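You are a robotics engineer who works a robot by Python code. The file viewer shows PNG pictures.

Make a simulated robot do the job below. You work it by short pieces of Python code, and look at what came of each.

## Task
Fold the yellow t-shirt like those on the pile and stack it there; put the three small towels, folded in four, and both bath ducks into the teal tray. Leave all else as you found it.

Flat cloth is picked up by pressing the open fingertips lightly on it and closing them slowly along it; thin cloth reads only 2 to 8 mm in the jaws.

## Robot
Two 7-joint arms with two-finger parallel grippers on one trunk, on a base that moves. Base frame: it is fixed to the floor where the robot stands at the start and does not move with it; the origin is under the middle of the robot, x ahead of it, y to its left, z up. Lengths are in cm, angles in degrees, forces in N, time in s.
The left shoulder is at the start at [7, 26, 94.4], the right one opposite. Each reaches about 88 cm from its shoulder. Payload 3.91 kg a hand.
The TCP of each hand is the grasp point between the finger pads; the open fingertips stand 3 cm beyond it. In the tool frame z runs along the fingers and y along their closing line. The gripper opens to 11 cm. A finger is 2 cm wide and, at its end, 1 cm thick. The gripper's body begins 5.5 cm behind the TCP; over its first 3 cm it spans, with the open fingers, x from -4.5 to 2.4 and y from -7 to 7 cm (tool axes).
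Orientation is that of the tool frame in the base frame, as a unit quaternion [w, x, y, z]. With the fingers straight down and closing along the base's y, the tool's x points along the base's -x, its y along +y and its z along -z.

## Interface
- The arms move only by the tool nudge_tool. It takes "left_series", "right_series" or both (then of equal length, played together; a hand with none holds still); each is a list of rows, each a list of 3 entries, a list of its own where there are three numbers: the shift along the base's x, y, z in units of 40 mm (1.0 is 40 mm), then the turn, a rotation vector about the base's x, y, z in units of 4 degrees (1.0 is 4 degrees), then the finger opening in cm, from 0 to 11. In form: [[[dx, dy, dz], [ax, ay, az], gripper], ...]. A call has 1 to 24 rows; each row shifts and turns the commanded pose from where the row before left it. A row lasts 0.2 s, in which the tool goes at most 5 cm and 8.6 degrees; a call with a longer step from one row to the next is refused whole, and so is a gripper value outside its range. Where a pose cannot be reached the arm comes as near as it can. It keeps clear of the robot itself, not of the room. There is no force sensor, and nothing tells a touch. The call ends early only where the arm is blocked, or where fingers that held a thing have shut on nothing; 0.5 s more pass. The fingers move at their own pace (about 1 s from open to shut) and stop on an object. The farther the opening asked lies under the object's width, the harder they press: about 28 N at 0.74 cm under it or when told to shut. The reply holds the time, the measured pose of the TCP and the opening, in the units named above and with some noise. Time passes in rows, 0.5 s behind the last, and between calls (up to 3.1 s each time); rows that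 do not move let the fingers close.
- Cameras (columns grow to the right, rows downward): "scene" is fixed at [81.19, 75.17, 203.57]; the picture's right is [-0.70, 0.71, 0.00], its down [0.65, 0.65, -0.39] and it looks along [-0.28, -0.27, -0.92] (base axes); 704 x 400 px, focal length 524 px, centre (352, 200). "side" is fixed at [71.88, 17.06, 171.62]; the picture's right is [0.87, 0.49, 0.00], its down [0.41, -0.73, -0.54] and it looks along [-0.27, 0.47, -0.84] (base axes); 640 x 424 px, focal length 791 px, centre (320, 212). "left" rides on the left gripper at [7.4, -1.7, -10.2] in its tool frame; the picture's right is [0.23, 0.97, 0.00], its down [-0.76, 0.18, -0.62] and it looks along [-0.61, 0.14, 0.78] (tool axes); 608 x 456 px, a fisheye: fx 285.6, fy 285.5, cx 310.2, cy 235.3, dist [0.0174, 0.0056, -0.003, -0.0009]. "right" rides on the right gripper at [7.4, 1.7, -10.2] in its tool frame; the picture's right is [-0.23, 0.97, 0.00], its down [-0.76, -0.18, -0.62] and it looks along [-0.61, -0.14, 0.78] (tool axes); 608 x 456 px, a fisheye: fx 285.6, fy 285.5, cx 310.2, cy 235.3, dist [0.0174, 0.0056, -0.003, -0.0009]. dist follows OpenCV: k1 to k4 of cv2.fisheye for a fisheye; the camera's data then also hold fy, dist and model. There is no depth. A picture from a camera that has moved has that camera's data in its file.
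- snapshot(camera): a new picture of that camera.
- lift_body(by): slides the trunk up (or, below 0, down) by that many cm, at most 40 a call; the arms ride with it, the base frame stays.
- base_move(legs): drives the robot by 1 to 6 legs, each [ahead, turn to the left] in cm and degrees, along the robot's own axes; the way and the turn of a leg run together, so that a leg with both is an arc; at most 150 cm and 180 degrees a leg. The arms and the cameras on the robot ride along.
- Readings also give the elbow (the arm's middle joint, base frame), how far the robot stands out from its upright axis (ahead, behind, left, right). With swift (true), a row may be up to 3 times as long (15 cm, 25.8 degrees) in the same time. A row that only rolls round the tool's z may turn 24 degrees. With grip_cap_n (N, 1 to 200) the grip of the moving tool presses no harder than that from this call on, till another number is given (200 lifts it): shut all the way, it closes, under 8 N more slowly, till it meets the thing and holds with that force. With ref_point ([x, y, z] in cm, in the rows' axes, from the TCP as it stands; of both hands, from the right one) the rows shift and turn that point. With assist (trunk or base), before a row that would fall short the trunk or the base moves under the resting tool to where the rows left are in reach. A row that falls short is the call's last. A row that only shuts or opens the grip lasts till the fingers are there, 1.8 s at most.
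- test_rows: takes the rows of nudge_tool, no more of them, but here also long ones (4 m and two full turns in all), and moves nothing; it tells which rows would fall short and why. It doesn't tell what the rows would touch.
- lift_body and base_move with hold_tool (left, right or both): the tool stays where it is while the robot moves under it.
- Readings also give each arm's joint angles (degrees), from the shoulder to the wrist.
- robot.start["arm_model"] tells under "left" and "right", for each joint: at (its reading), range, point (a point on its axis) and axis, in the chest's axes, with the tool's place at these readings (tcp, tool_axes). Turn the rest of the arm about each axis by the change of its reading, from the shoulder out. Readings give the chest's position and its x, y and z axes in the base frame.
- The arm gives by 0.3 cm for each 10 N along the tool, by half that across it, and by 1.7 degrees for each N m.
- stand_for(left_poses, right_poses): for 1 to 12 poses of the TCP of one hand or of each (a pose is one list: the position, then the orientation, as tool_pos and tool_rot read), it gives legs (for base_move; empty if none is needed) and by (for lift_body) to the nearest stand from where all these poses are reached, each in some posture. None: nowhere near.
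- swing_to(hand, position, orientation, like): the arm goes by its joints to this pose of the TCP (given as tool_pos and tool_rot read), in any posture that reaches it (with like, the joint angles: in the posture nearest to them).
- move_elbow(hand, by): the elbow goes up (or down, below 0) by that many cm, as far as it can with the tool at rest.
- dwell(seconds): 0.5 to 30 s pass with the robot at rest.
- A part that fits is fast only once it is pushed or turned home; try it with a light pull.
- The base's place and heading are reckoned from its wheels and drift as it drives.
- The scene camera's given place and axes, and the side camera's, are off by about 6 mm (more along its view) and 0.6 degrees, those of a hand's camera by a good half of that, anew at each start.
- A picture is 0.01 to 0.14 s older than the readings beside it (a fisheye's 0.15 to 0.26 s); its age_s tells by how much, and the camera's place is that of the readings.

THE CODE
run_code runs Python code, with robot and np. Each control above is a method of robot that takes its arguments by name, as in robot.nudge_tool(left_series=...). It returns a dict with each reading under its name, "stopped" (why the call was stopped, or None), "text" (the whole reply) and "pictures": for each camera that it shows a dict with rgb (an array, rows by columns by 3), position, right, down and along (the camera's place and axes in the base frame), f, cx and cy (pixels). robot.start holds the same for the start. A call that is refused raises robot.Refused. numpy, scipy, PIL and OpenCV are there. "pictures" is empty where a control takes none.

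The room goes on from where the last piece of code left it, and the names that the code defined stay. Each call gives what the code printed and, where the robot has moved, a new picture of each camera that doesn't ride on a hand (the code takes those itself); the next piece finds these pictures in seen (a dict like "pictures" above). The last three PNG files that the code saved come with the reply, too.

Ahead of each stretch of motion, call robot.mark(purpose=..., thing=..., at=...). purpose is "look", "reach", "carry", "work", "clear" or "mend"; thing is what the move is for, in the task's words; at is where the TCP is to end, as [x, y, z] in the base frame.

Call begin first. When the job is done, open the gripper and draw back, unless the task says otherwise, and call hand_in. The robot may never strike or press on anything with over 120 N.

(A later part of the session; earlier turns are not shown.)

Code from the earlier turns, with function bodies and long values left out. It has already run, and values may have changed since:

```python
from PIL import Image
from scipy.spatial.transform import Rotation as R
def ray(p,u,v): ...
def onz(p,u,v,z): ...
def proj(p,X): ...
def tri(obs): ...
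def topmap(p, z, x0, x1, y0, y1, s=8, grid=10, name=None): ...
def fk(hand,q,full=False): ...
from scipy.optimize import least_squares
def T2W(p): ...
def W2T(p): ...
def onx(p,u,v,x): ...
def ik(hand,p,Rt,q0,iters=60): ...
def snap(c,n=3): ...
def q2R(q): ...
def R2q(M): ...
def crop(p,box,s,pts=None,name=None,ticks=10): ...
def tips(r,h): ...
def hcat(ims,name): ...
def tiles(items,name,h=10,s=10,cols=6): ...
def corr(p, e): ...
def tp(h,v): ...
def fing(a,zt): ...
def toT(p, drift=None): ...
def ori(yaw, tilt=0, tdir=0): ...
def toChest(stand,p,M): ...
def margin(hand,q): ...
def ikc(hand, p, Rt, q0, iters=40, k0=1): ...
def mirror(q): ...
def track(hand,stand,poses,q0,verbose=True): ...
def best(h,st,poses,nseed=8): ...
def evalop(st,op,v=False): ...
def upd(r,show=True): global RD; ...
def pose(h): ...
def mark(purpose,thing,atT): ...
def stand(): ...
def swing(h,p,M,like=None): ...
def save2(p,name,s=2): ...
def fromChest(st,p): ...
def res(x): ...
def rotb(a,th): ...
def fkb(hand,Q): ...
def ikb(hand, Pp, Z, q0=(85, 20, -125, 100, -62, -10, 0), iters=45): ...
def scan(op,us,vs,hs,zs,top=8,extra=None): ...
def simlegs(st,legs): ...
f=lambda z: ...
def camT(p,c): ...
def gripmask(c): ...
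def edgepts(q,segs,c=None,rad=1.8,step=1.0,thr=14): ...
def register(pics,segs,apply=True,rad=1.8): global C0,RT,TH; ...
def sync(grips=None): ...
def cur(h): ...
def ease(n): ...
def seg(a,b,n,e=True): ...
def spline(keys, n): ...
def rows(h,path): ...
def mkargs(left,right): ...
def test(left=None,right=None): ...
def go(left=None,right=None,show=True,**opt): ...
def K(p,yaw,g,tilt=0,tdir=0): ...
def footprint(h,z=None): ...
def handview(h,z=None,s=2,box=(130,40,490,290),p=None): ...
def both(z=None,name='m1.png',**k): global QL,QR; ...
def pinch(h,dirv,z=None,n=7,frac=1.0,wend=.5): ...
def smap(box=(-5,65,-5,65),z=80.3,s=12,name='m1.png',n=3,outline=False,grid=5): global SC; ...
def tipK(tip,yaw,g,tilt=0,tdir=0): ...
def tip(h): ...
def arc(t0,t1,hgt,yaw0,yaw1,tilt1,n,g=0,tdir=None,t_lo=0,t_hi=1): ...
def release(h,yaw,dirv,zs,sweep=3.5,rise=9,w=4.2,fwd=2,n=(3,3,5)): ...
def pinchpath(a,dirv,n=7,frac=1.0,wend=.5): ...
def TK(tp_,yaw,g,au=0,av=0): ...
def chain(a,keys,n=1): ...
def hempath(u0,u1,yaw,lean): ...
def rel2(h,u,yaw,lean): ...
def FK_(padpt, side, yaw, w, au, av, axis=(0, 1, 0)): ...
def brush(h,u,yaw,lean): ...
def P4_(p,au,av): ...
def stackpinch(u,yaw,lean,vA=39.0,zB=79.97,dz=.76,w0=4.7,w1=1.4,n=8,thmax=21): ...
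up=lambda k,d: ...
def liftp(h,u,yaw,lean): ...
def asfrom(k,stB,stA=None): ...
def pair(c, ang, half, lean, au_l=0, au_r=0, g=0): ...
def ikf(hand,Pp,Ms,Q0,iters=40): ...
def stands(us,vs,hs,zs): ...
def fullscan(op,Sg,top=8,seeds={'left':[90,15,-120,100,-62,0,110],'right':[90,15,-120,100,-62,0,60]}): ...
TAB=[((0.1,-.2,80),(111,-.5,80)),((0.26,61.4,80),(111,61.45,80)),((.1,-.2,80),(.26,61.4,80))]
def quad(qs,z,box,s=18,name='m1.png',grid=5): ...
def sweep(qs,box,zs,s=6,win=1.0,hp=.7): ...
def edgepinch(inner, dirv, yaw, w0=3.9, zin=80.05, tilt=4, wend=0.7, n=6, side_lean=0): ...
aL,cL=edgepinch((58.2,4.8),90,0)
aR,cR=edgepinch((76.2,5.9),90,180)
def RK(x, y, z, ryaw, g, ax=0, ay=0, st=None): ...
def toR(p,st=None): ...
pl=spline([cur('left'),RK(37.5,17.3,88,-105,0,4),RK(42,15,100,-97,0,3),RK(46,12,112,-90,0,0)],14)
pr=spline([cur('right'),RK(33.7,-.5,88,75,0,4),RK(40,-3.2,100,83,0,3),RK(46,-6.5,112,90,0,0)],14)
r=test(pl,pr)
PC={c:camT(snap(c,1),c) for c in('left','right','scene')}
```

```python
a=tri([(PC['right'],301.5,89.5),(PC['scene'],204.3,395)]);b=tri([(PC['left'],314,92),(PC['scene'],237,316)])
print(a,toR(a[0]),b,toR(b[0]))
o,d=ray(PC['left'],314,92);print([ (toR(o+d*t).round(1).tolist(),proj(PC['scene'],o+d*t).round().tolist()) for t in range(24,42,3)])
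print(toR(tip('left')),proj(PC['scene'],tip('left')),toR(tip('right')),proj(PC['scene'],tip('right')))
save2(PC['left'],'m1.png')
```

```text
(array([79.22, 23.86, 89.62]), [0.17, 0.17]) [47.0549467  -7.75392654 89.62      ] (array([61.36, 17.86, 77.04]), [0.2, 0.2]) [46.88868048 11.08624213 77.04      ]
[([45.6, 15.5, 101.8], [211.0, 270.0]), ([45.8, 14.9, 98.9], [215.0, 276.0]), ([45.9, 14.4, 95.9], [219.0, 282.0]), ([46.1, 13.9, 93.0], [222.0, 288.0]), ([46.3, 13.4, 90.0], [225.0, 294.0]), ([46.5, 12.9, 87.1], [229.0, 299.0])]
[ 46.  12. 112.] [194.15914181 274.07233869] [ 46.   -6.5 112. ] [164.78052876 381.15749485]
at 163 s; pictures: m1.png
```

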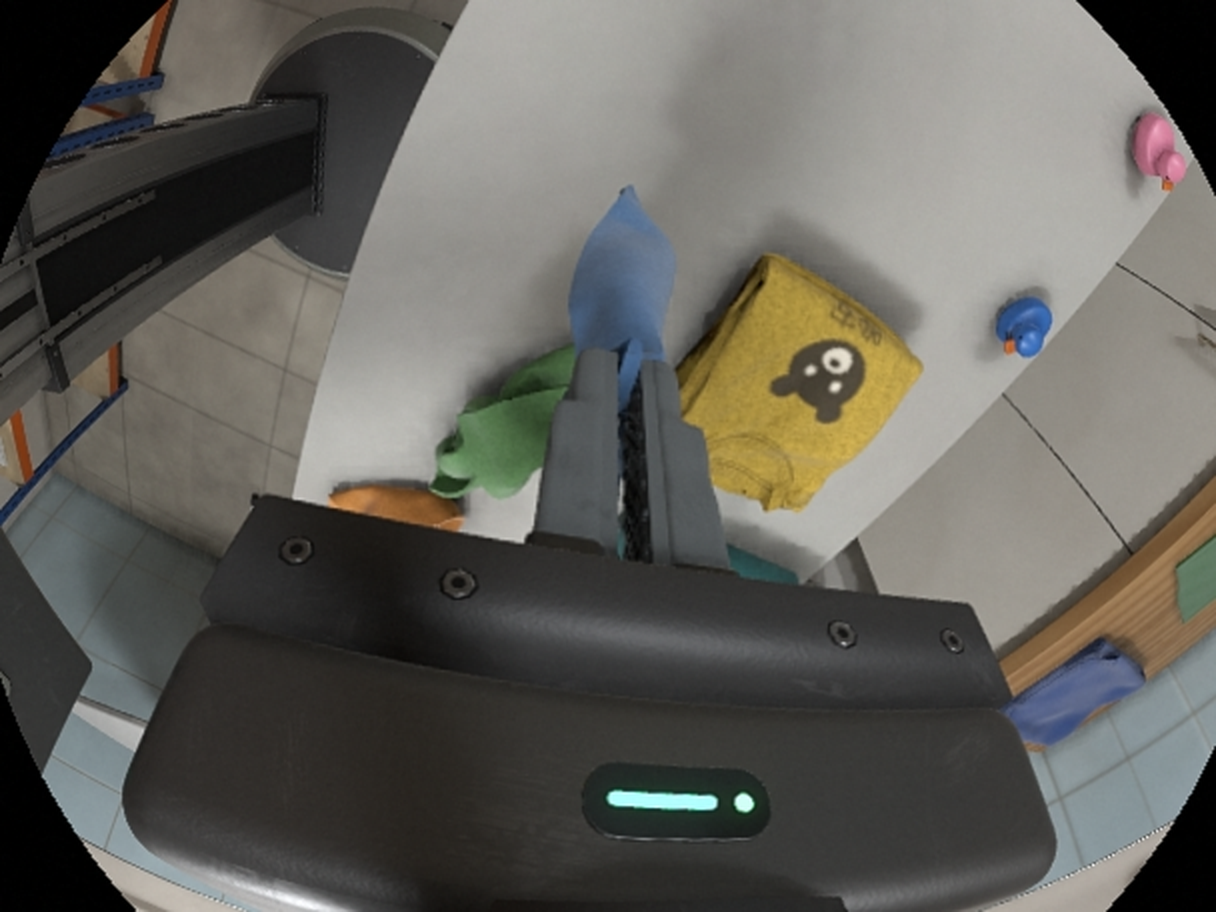

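```python
st=stand();goal=(55,-16.5,110)
f=lambda z:[[3,z[0]],[z[1],0],[5,goal[2]-st[2]-z[0]]]
z=least_squares(lambda z:np.array(simlegs(st,f(z))[-1][:2])-goal[:2],[62,25],diff_step=1e-2).x
legs=np.round(f(z),1).tolist();print(legs,np.array(simlegs(st,legs)))
mark('carry','blue small towel',fromChest((*goal,130),[46,12,-15]))
upd(robot.base_move(legs=legs));sync()
pp={c:snap(c,1) for c in('left','right')}
register(pp,TAB,rad=3.5);register(pp,TAB,rad=1.2);print(stand())
hcat([Image.fromarray(pp[c]['rgb']) for c in pp],'m1.png')
```

```text
[[3.0, 67.1], [25.5, 0.0], [5.0, -65.2]] [[ 84.22 -21.52 175.16]
 [ 58.81 -19.37 175.16]
 [ 55.05 -16.49 109.96]]
left [ 28.53  23.17 115.05] yaw 19.2 z [ 0.  0. -1.] w 0.43 [120, 17, -110, 114, -69, 22, 96]
right [ 45.87  29.26 115.01] yaw -160.7 z [-0.  0. -1.] w 0.4 [117, 10, -106, 108, -71, 22, 99]
t 171.5 base [ 55.1 -16.7] 109.5 chest z 130.24 out [52.0, 28.0, 41.0, 36.0] stopped None
left 108; right 93; shift [-0.13  0.06  0.47] inl 125 201 rms 0.123 nx 26 ny 99
left 116; right 102; shift [ 0.02 -0.05  0.07] inl 138 218 rms 0.125 nx 33 ny 105
(np.float64(54.65779874417786), np.float64(-16.919377866688368), np.float64(108.92820827039655), 130.24)
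at 172 s; pictures: scene, side, m1.png
```

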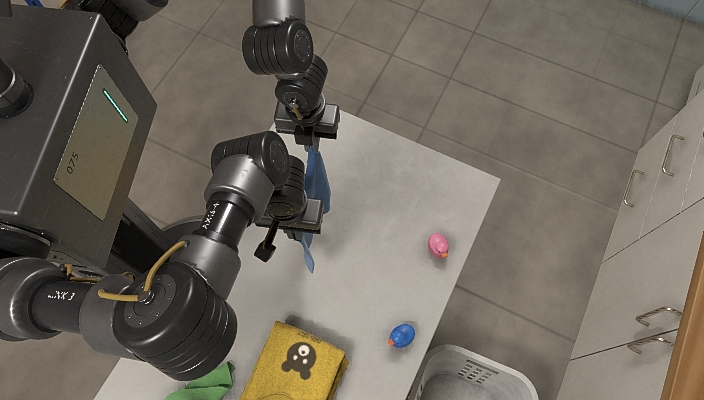

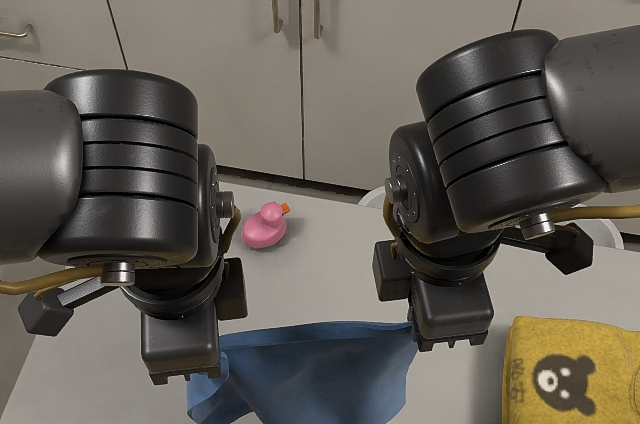

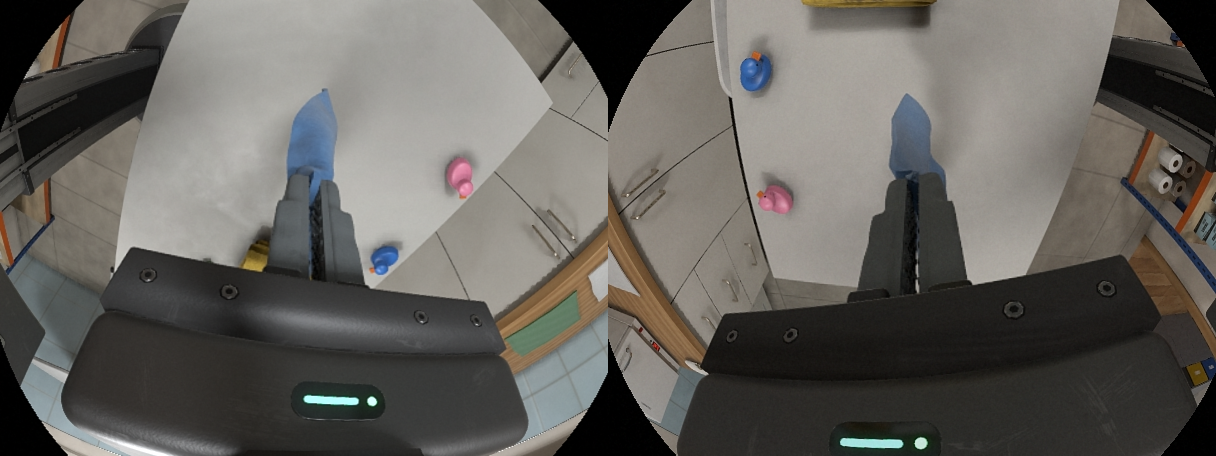

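```python
ks=[(37,108,-17),(31.5,104,-25),(34,101,-22),(43,95,-12),(52,87.5,-6),(58,81.6,-4)]
pl=spline([cur('left')]+[RK(x,12,z,-90,0,a) for x,z,a in ks],22);pr=spline([cur('right')]+[RK(x,-6.5,z,90,0,a) for x,z,a in ks],22)
r=test(pl,pr)
def toRcam(q,st=None):
    st=st or stand();Rz=R.from_euler('z',st[2],degrees=True).as_matrix();o=dict(q);o['position']=toR(q['position'],st)
    for k in('right','down','along'): o[k]=q[k]@Rz
    return o
def rmaps(z=80.3,box=(24,68,-18,26),s=14,cs=('scene','left','right'),name='m1.png',n=2):
    # maps in the robot's axes: right = ahead, up = left
    global PC
    PC={c:camT(snap(c,n),c) for c in cs};quad([toRcam(PC[c]) for c in cs],z,box,s=s,name=name)
if 'every row' in r['text']:
    mark('carry','blue small towel',pl[-1][0]);go(pl,pr);both(None,box=(110,20,510,290),name='m2.png');rmaps(s=11)
```

```text
left_series 22 max step 3.0 cm 3.9 deg
right_series 22 max step 3.0 cm 3.9 deg
every row is in reach
left [24.38 34.22 84.67] yaw 18.8 z [ 0.02 -0.07 -1.  ] w 0.4 [83, 2, -127, 59, -56, 16, 62]
right [41.86 40.15 84.57] yaw -161.1 z [ 0.03 -0.06 -1.  ] w 0.4 [82, -6, -128, 51, -57, 19, 64]
t 178.9 base [ 54.7 -16.9] 108.9 chest z 130.26 out [65.0, 28.0, 33.0, 32.0] stopped None
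   left meas-cmd [-0.05 -0.03  0.08] rot [-0.2 -0.1 -0.1]
   right meas-cmd [-0.07 -0.1  -0.02] rot [ 0.1 -0.3  0. ]
at 179 s; pictures: scene, side, m2.png, m1.png
```

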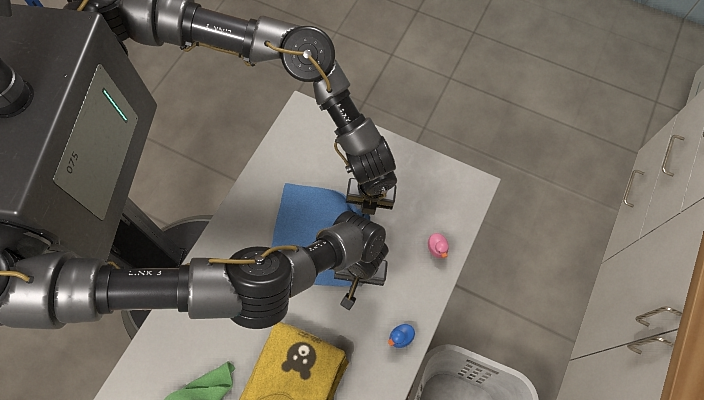

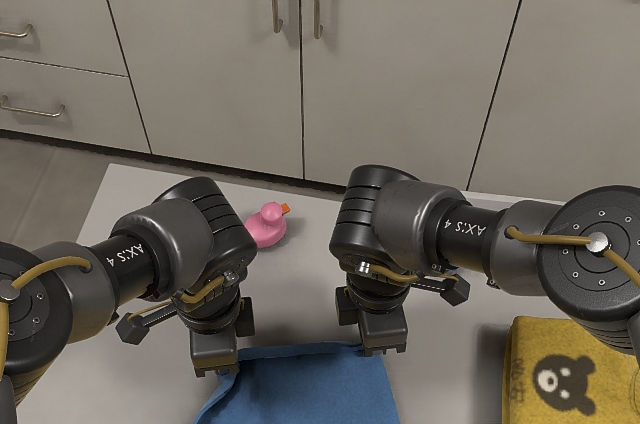

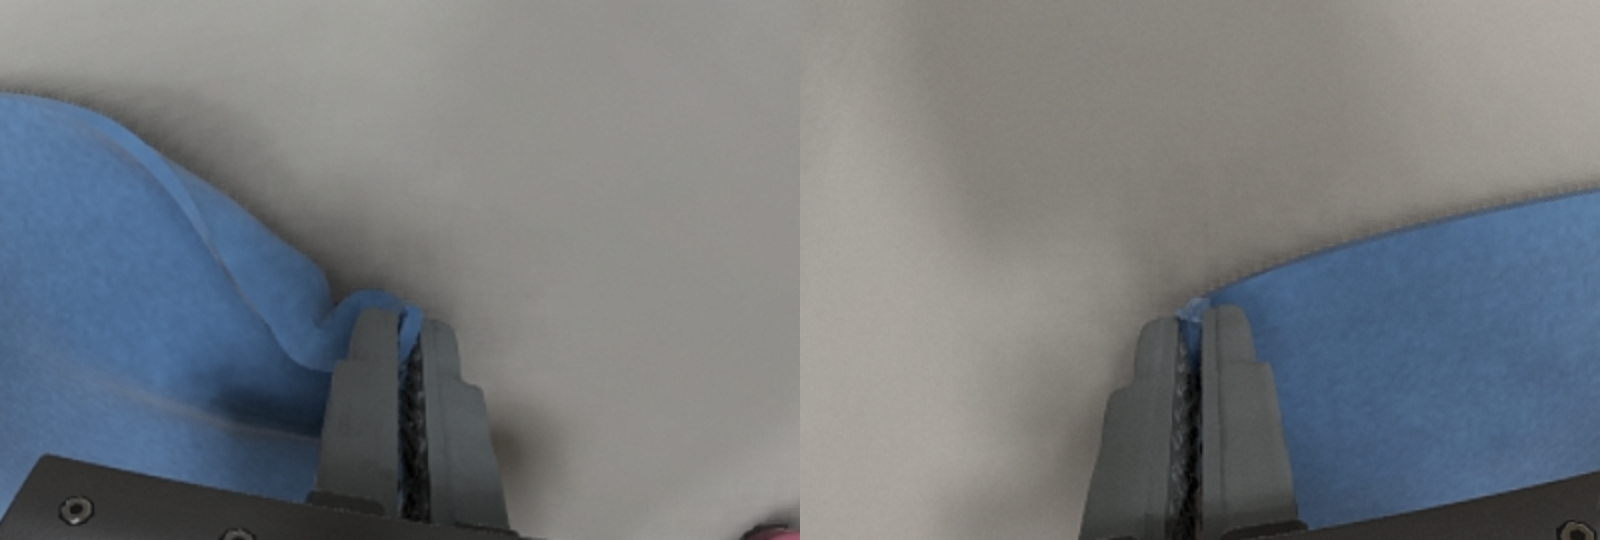

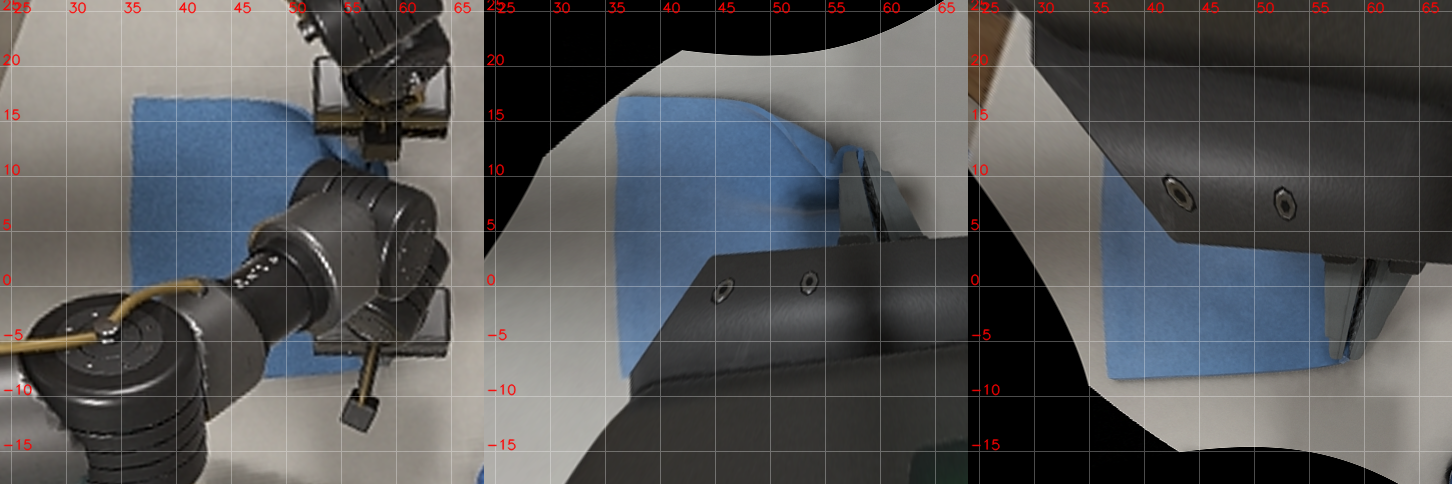

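```python
pl=chain(cur('left'),[RK(60,12.5,81.7,-90,4,0)],3)+spline([RK(60,12.5,81.7,-90,4,0),RK(62,14.5,83,-90,4,4),RK(60,16,88,-90,4,2)],6)
r=test(pl)
mark('clear','blue small towel',pl[-1][0]);go(pl);both(None,box=(110,20,510,290),name='m2.png');rmaps(s=11)
```

```text
left_series 9 max step 1.8 cm 2.0 deg
every row is in reach
left [20.03 34.53 91.02] yaw 18.8 z [-0.02  0.03 -1.  ] w 3.99 [91, 12, -123, 73, -58, 8, 64]
right [41.87 40.16 84.6 ] yaw -161.1 z [ 0.03 -0.06 -1.  ] w 0.4 [82, -6, -128, 51, -57, 19, 64]
t 181.0 base [ 54.7 -16.9] 108.9 chest z 130.26 out [65.0, 28.0, 39.0, 32.0] stopped None
   left meas-cmd [-0.07 -0.01  0.02] rot [ 0.1  0.3 -0.1]
at 181 s; pictures: scene, side, m2.png, m1.png
```

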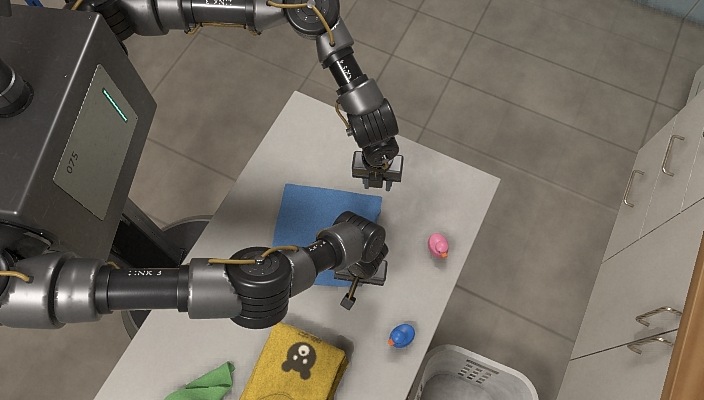

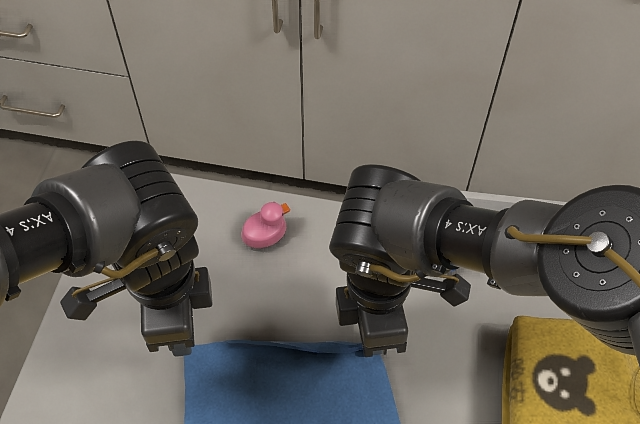

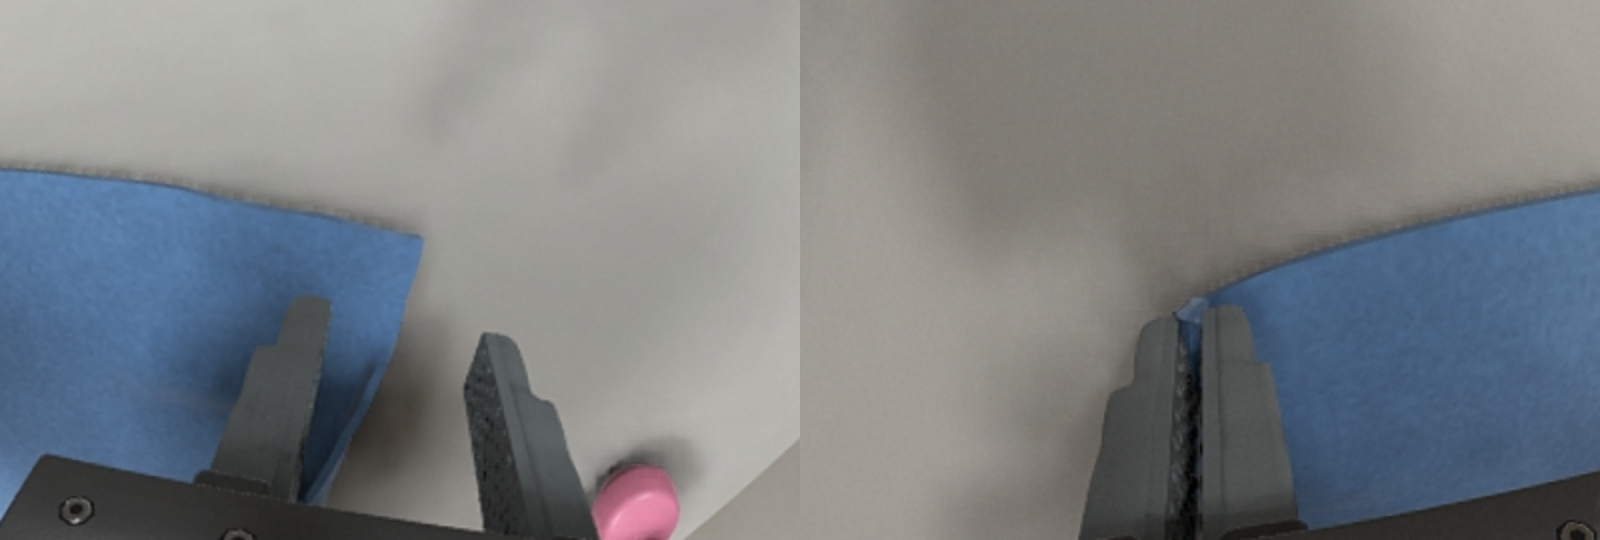

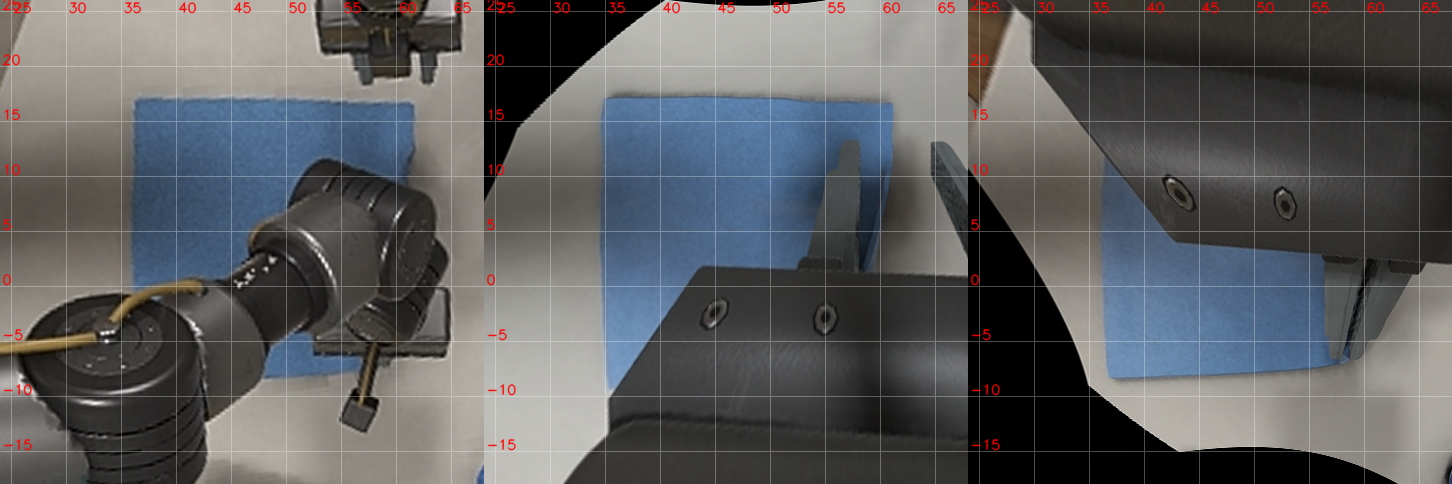

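```python
def ease(n): t=np.arange(1,n+1)/n;return 0.25*t+0.75*(3*t*t-2*t**3)
rmaps(s=11,z=80.3)
```

```text
at 181 s; pictures: m1.png
```

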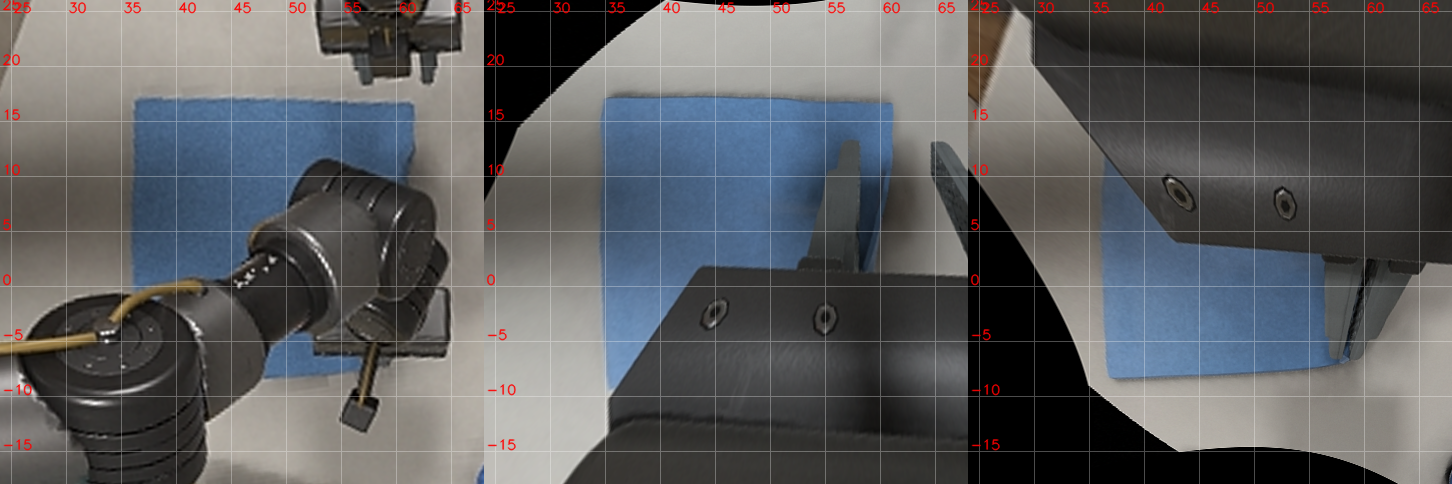

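```python
def R2T(x,y,st=None):
    st=st or stand();return fromChest((*st[:3],0),[x,y,0])[:2]
H=stand()[2]
aL,cL=edgepinch(R2T(58.5,15.3),H+180,H-90,w0=3.7,zin=80.0,tilt=3)
pl=spline([cur('left'),up(aL,2.5),aL],6)+cL
r=test(pl)
if 'every row' in r['text']:
    mark('work','blue small towel',pl[-1][0]);go(pl);both(None,s=3,box=(200,100,430,270),name='m2.png');rmaps(s=11)
```

```text
left_series 14 max step 1.8 cm 1.6 deg
every row is in reach
left [20.91 34.06 83.28] yaw 18.9 z [ 0.02 -0.05 -1.  ] w 0.73 [80, 6, -123, 57, -57, 12, 56]
right [41.9  40.16 84.61] yaw -161.1 z [ 0.03 -0.06 -1.  ] w 0.4 [82, -6, -128, 51, -57, 19, 64]
t 188.7 base [ 54.7 -16.9] 108.9 chest z 130.25 out [66.0, 28.0, 36.0, 32.0] stopped None
   left meas-cmd [-0.13  0.12  0.3 ] rot [ 0.1 -0.1 -0. ]
at 189 s; pictures: scene, side, m2.png, m1.png
```

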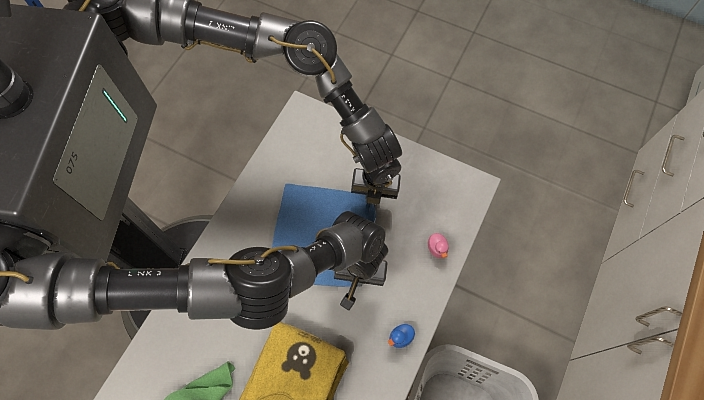

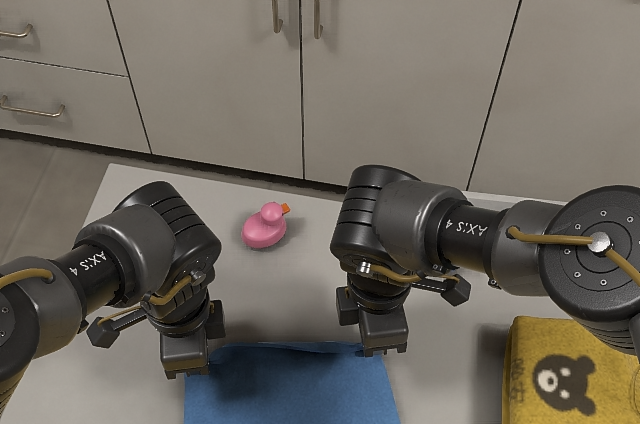

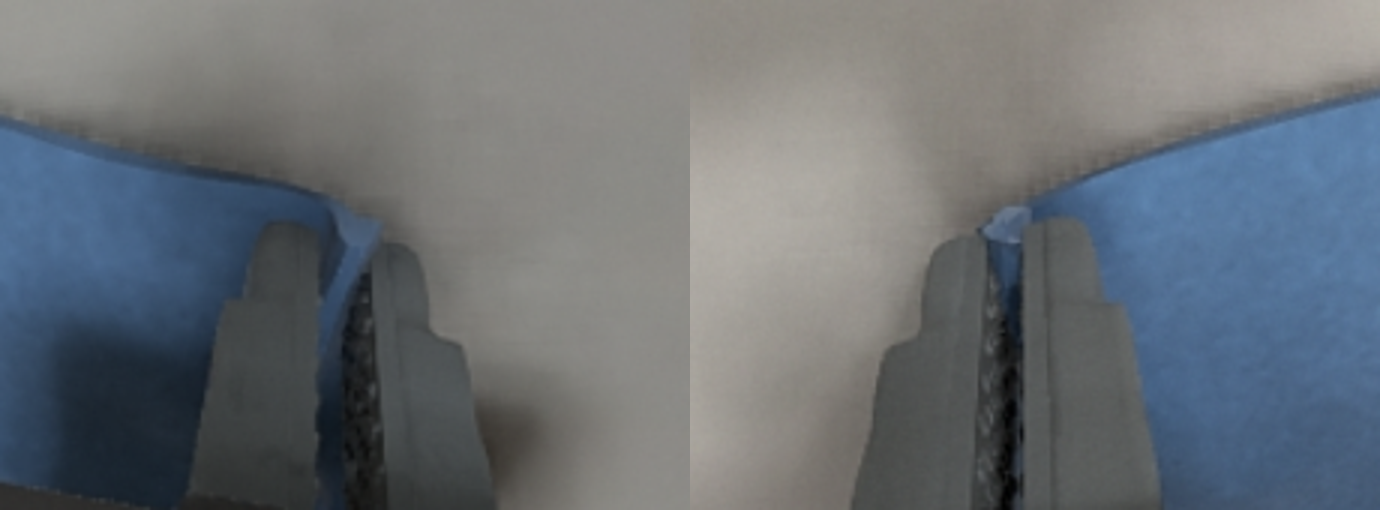

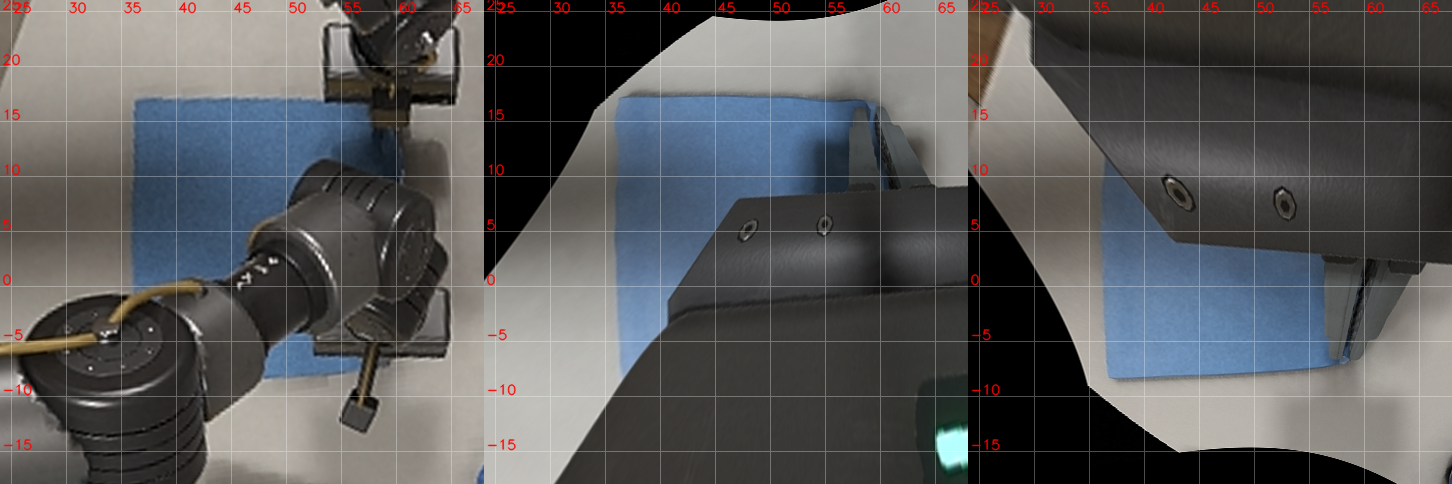

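```python
def tiltof(h,st=None):
    st=st or stand();z=cur(h)[1][:,2]@R.from_euler('z',st[2],degrees=True).as_matrix();t=np.degrees(np.arccos(-z[2]));return z[:2]/max(np.hypot(*z[:2]),1e-9)*t
def rarc(h,t1,hgt,ryaw0,ryaw1,a1,n):
    t0=toR(tip(h));t0[2]=max(t0[2],80.5);a0=tiltof(h);t1=np.array(t1,float);out=[]
    for t in ease(n):
        s=.5*(1-np.cos(np.pi*t))*.7+.3*t;p=t0+(t1-t0)*s+[0,0,hgt*np.sin(np.pi*t)];a=a0+(np.array(a1)-a0)*t
        out.append(RK(*p,ryaw0+(ryaw1-ryaw0)*t,0,*a))
    return out
pl=rarc('left',(39.0,15.6,81.1),7.5,-90,-90,(18,0),15);pr=rarc('right',(39.9,-7.2,81.1),7,90,90,(18,0),15)
r=test(pl,pr)
if 'every row' in r['text']:
    mark('work','blue small towel',pl[-1][0]);go(pl,pr);both(None,box=(110,20,510,290),name='m2.png');rmaps(s=11,z=80.5)
```

```text
left_series 15 max step 2.6 cm 1.9 deg
right_series 15 max step 2.4 cm 2.0 deg
every row is in reach
left [27.52 14.03 83.97] yaw 18.9 z [-0.1   0.29 -0.95] w 0.4 [77, 15, -126, 120, -66, -47, 105]
right [48.73 22.25 83.99] yaw -161.3 z [-0.1   0.29 -0.95] w 0.4 [80, -1, -127, 112, -66, -40, 114]
t 192.2 base [ 54.7 -16.9] 108.9 chest z 130.27 out [51.0, 28.0, 41.0, 33.0] stopped None
   left meas-cmd [-0.03 -0.01  0.02] rot [-0.3 -0.  -0. ]
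   right meas-cmd [-0.1  -0.03  0.04] rot [-0.  -0.  -0.2]
at 192 s; pictures: scene, side, m2.png, m1.png
```

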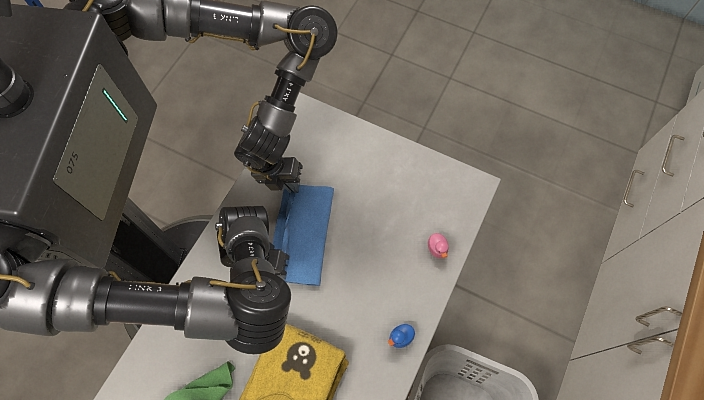

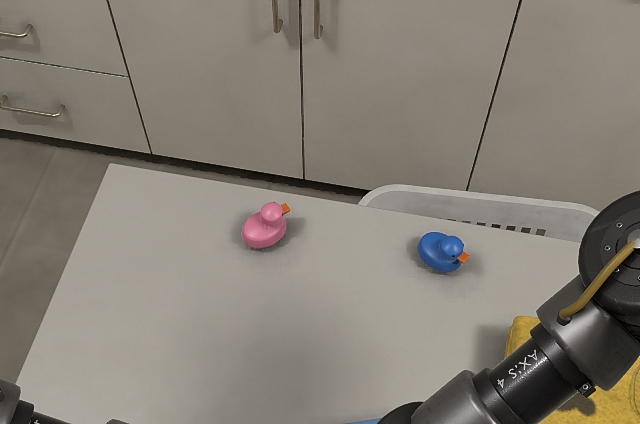

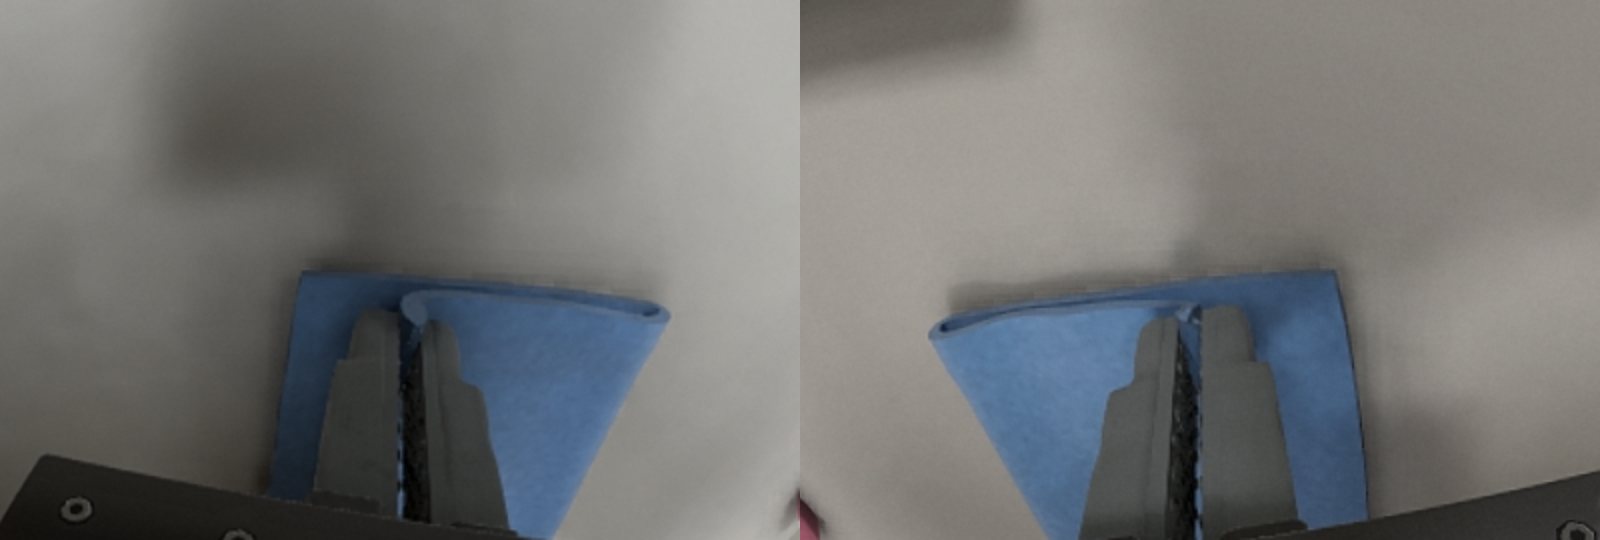

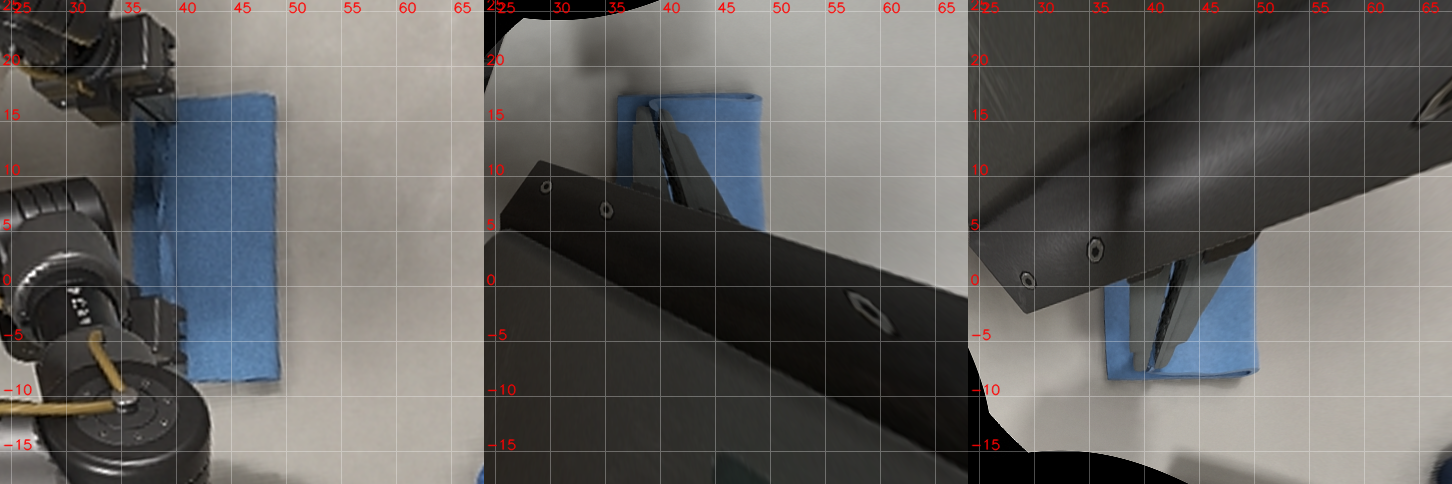

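```python
def rel_near(h,x,y,ry):
    return chain(cur(h),[RK(x-2.4,y,81.4,ry,4.2,6,0)],3)+[RK(x-3.4,y,81.6,ry,4.2,3,0),RK(x-4.4,y,82.2,ry,4.2,0,0)]
pl=rel_near('left',39,15.6,-90);pr=rel_near('right',39.9,-7.3,90)
pl+=spline([pl[-1],RK(36,16,86,-105,4.2),RK(40,15.5,87.5,-150,4.2),RK(41.8,14.5,85,-180,4.2)],15)
pr+=spline([pr[-1],RK(36.5,-9,87,105,4.5),RK(40,-17,92,150,5),RK(41.5,-21,92,180,5)],15)
r=test(pl,pr)
if 'every row' in r['text']:
    mark('reach','blue small towel',pl[-1][0]);go(pl,pr);both(80.7,box=(110,20,510,290),name='m2.png');rmaps(s=11,z=80.7)
```

```text
left_series 20 max step 1.4 cm 8.2 deg
right_series 20 max step 2.0 cm 8.2 deg
every row is in reach
left [27.27 17.83 87.93] yaw -71.1 z [-0. -0. -1.] w 4.22 [88, 16, -124, 111, -58, -14, 1]
right [61.   29.12 94.98] yaw -71.1 z [-0. -0. -1.] w 4.98 [99, 27, -126, 123, -59, -9, 1]
t 196.6 base [ 54.7 -16.9] 108.9 chest z 130.21 out [52.0, 28.0, 41.0, 48.0] stopped None
   left meas-cmd [-0.11 -0.08 -0.07] rot [-0.2  0.1 -0.1]
   right meas-cmd [-0.06 -0.02 -0.02] rot [-0.1  0.1 -0.1]
at 197 s; pictures: scene, side, m2.png, m1.png
```

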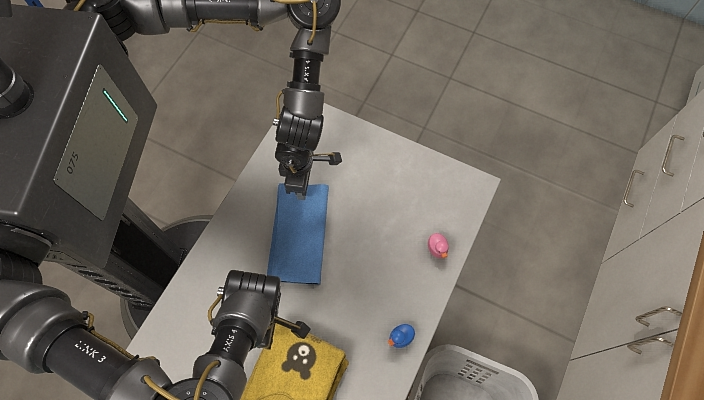

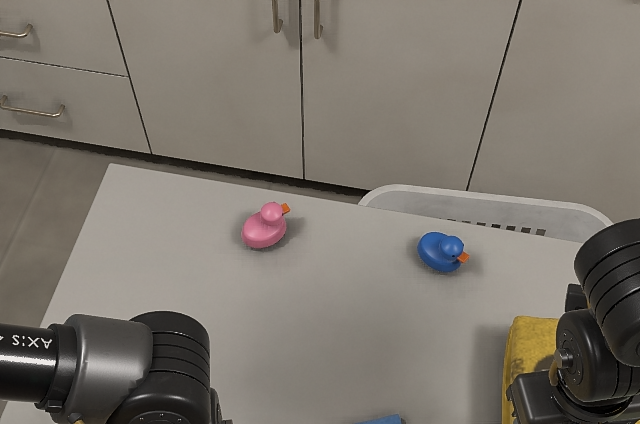

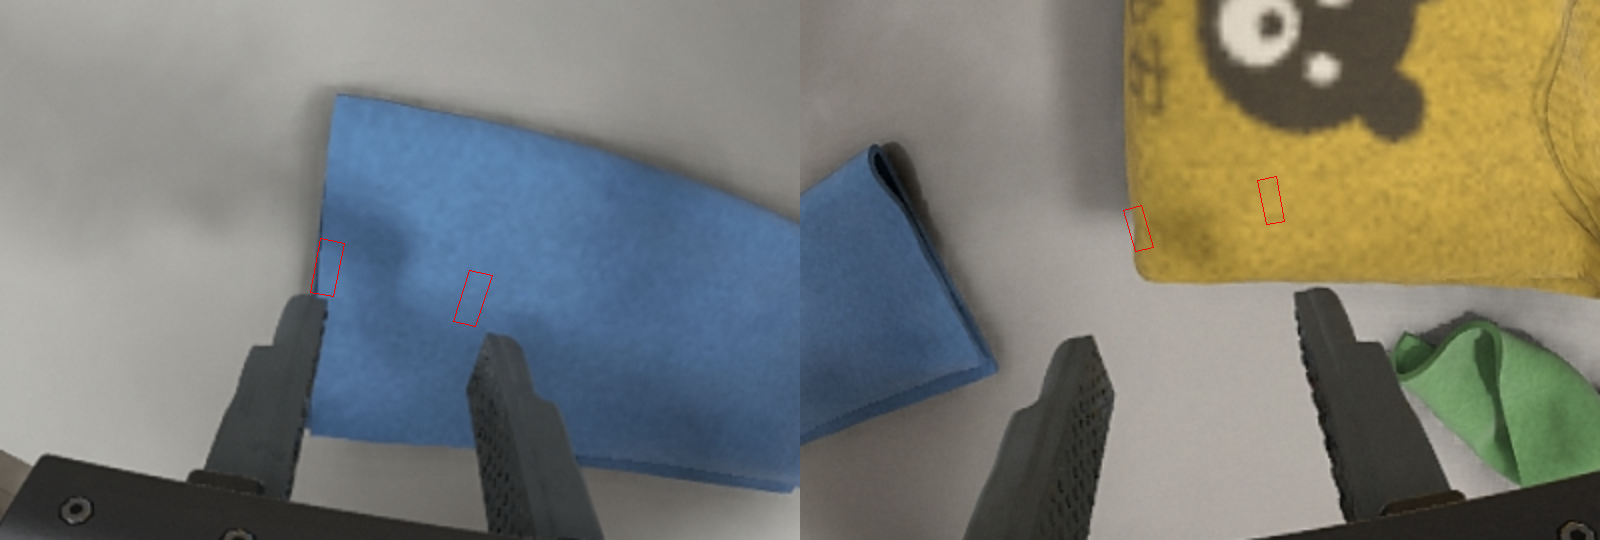

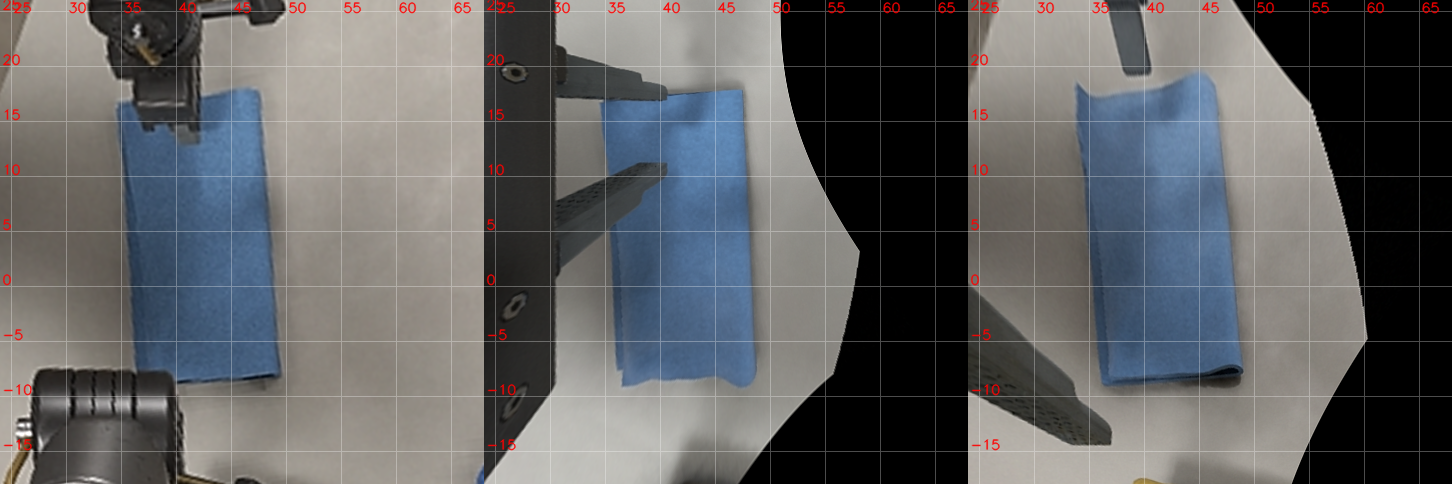

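```python
aL,cL=edgepinch(R2T(40.75,12.3),H-86,H-176,w0=4.2,zin=80.17,tilt=0,wend=1.2)
pl=spline([cur('left'),up(aL,2),aL],5)+cL
r=test(pl)
if 'every row' in r['text']:
    mark('work','blue small towel',pl[-1][0]);go(pl);both(None,s=3,box=(200,60,430,270))
```

```text
left_series 13 max step 1.3 cm 1.6 deg
every row is in reach
left [29.1  17.4  83.61] yaw -67.3 z [ 0. -0. -1.] w 0.76 [82, 14, -124, 106, -57, -17, 3]
right [61.   29.04 95.03] yaw -71.1 z [ 0.  0. -1.] w 4.98 [99, 27, -126, 123, -59, -9, 1]
t 204.1 base [ 54.7 -16.9] 108.9 chest z 130.22 out [51.0, 28.0, 40.0, 48.0] stopped None
   left meas-cmd [-0.15 -0.    0.44] rot [-0.1 -0.2 -0.3]
at 204 s; pictures: scene, side, m1.png
```

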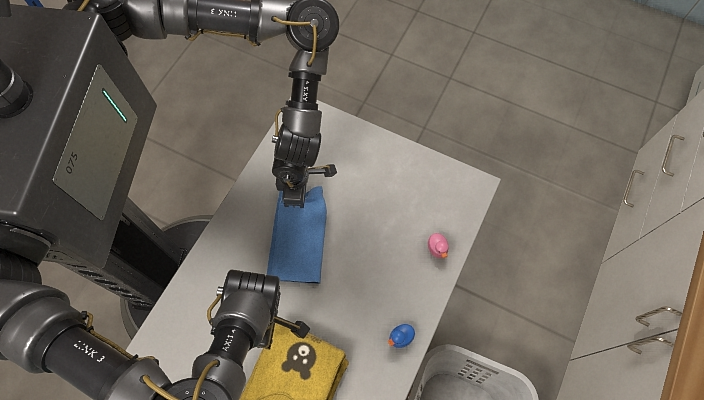

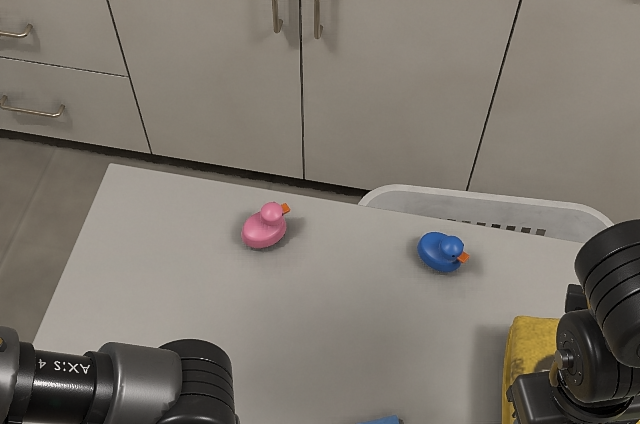

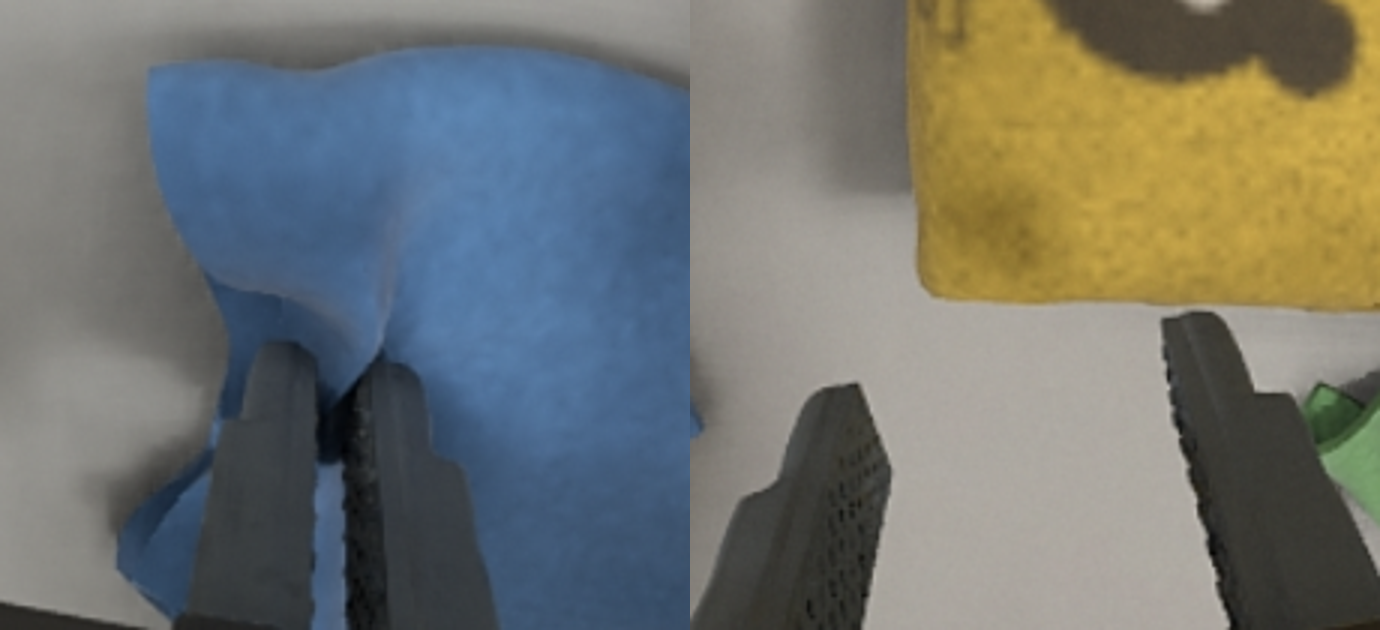

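```python
pl=rarc('left',(41.8,-3.7,82.0),6.3,-176,-176,(-1,15),15)
pr=seg(cur('right'),RK(41.5,-31,94,180,5),8)
r=test(pl,pr)
if 'every row' in r['text']:
    mark('work','blue small towel',pl[-1][0]);go(pl,pr);both(None,box=(110,20,510,290),name='m2.png');rmaps(s=14,z=80.8,box=(26,58,-18,16))
```

```text
left_series 15 max step 2.2 cm 1.4 deg
right_series 15 max step 1.7 cm 0.0 deg
every row is in reach
left [45.26 24.13 84.99] yaw -67.1 z [-0.24 -0.1  -0.97] w 0.46 [81, -23, -125, 69, -72, 5, 9]
right [70.51 32.35 97.03] yaw -71.1 z [ 0.  0. -1.] w 4.98 [102, 45, -125, 124, -63, -7, -15]
t 207.5 base [ 54.7 -16.9] 108.9 chest z 130.26 out [52.0, 28.0, 33.0, 59.0] stopped None
   left meas-cmd [-0.05  0.01  0.09] rot [ 0. -0.  0.]
   right meas-cmd [-0.   -0.05  0.03] rot [ 0.   0.  -0.1]
at 208 s; pictures: scene, side, m2.png, m1.png
```

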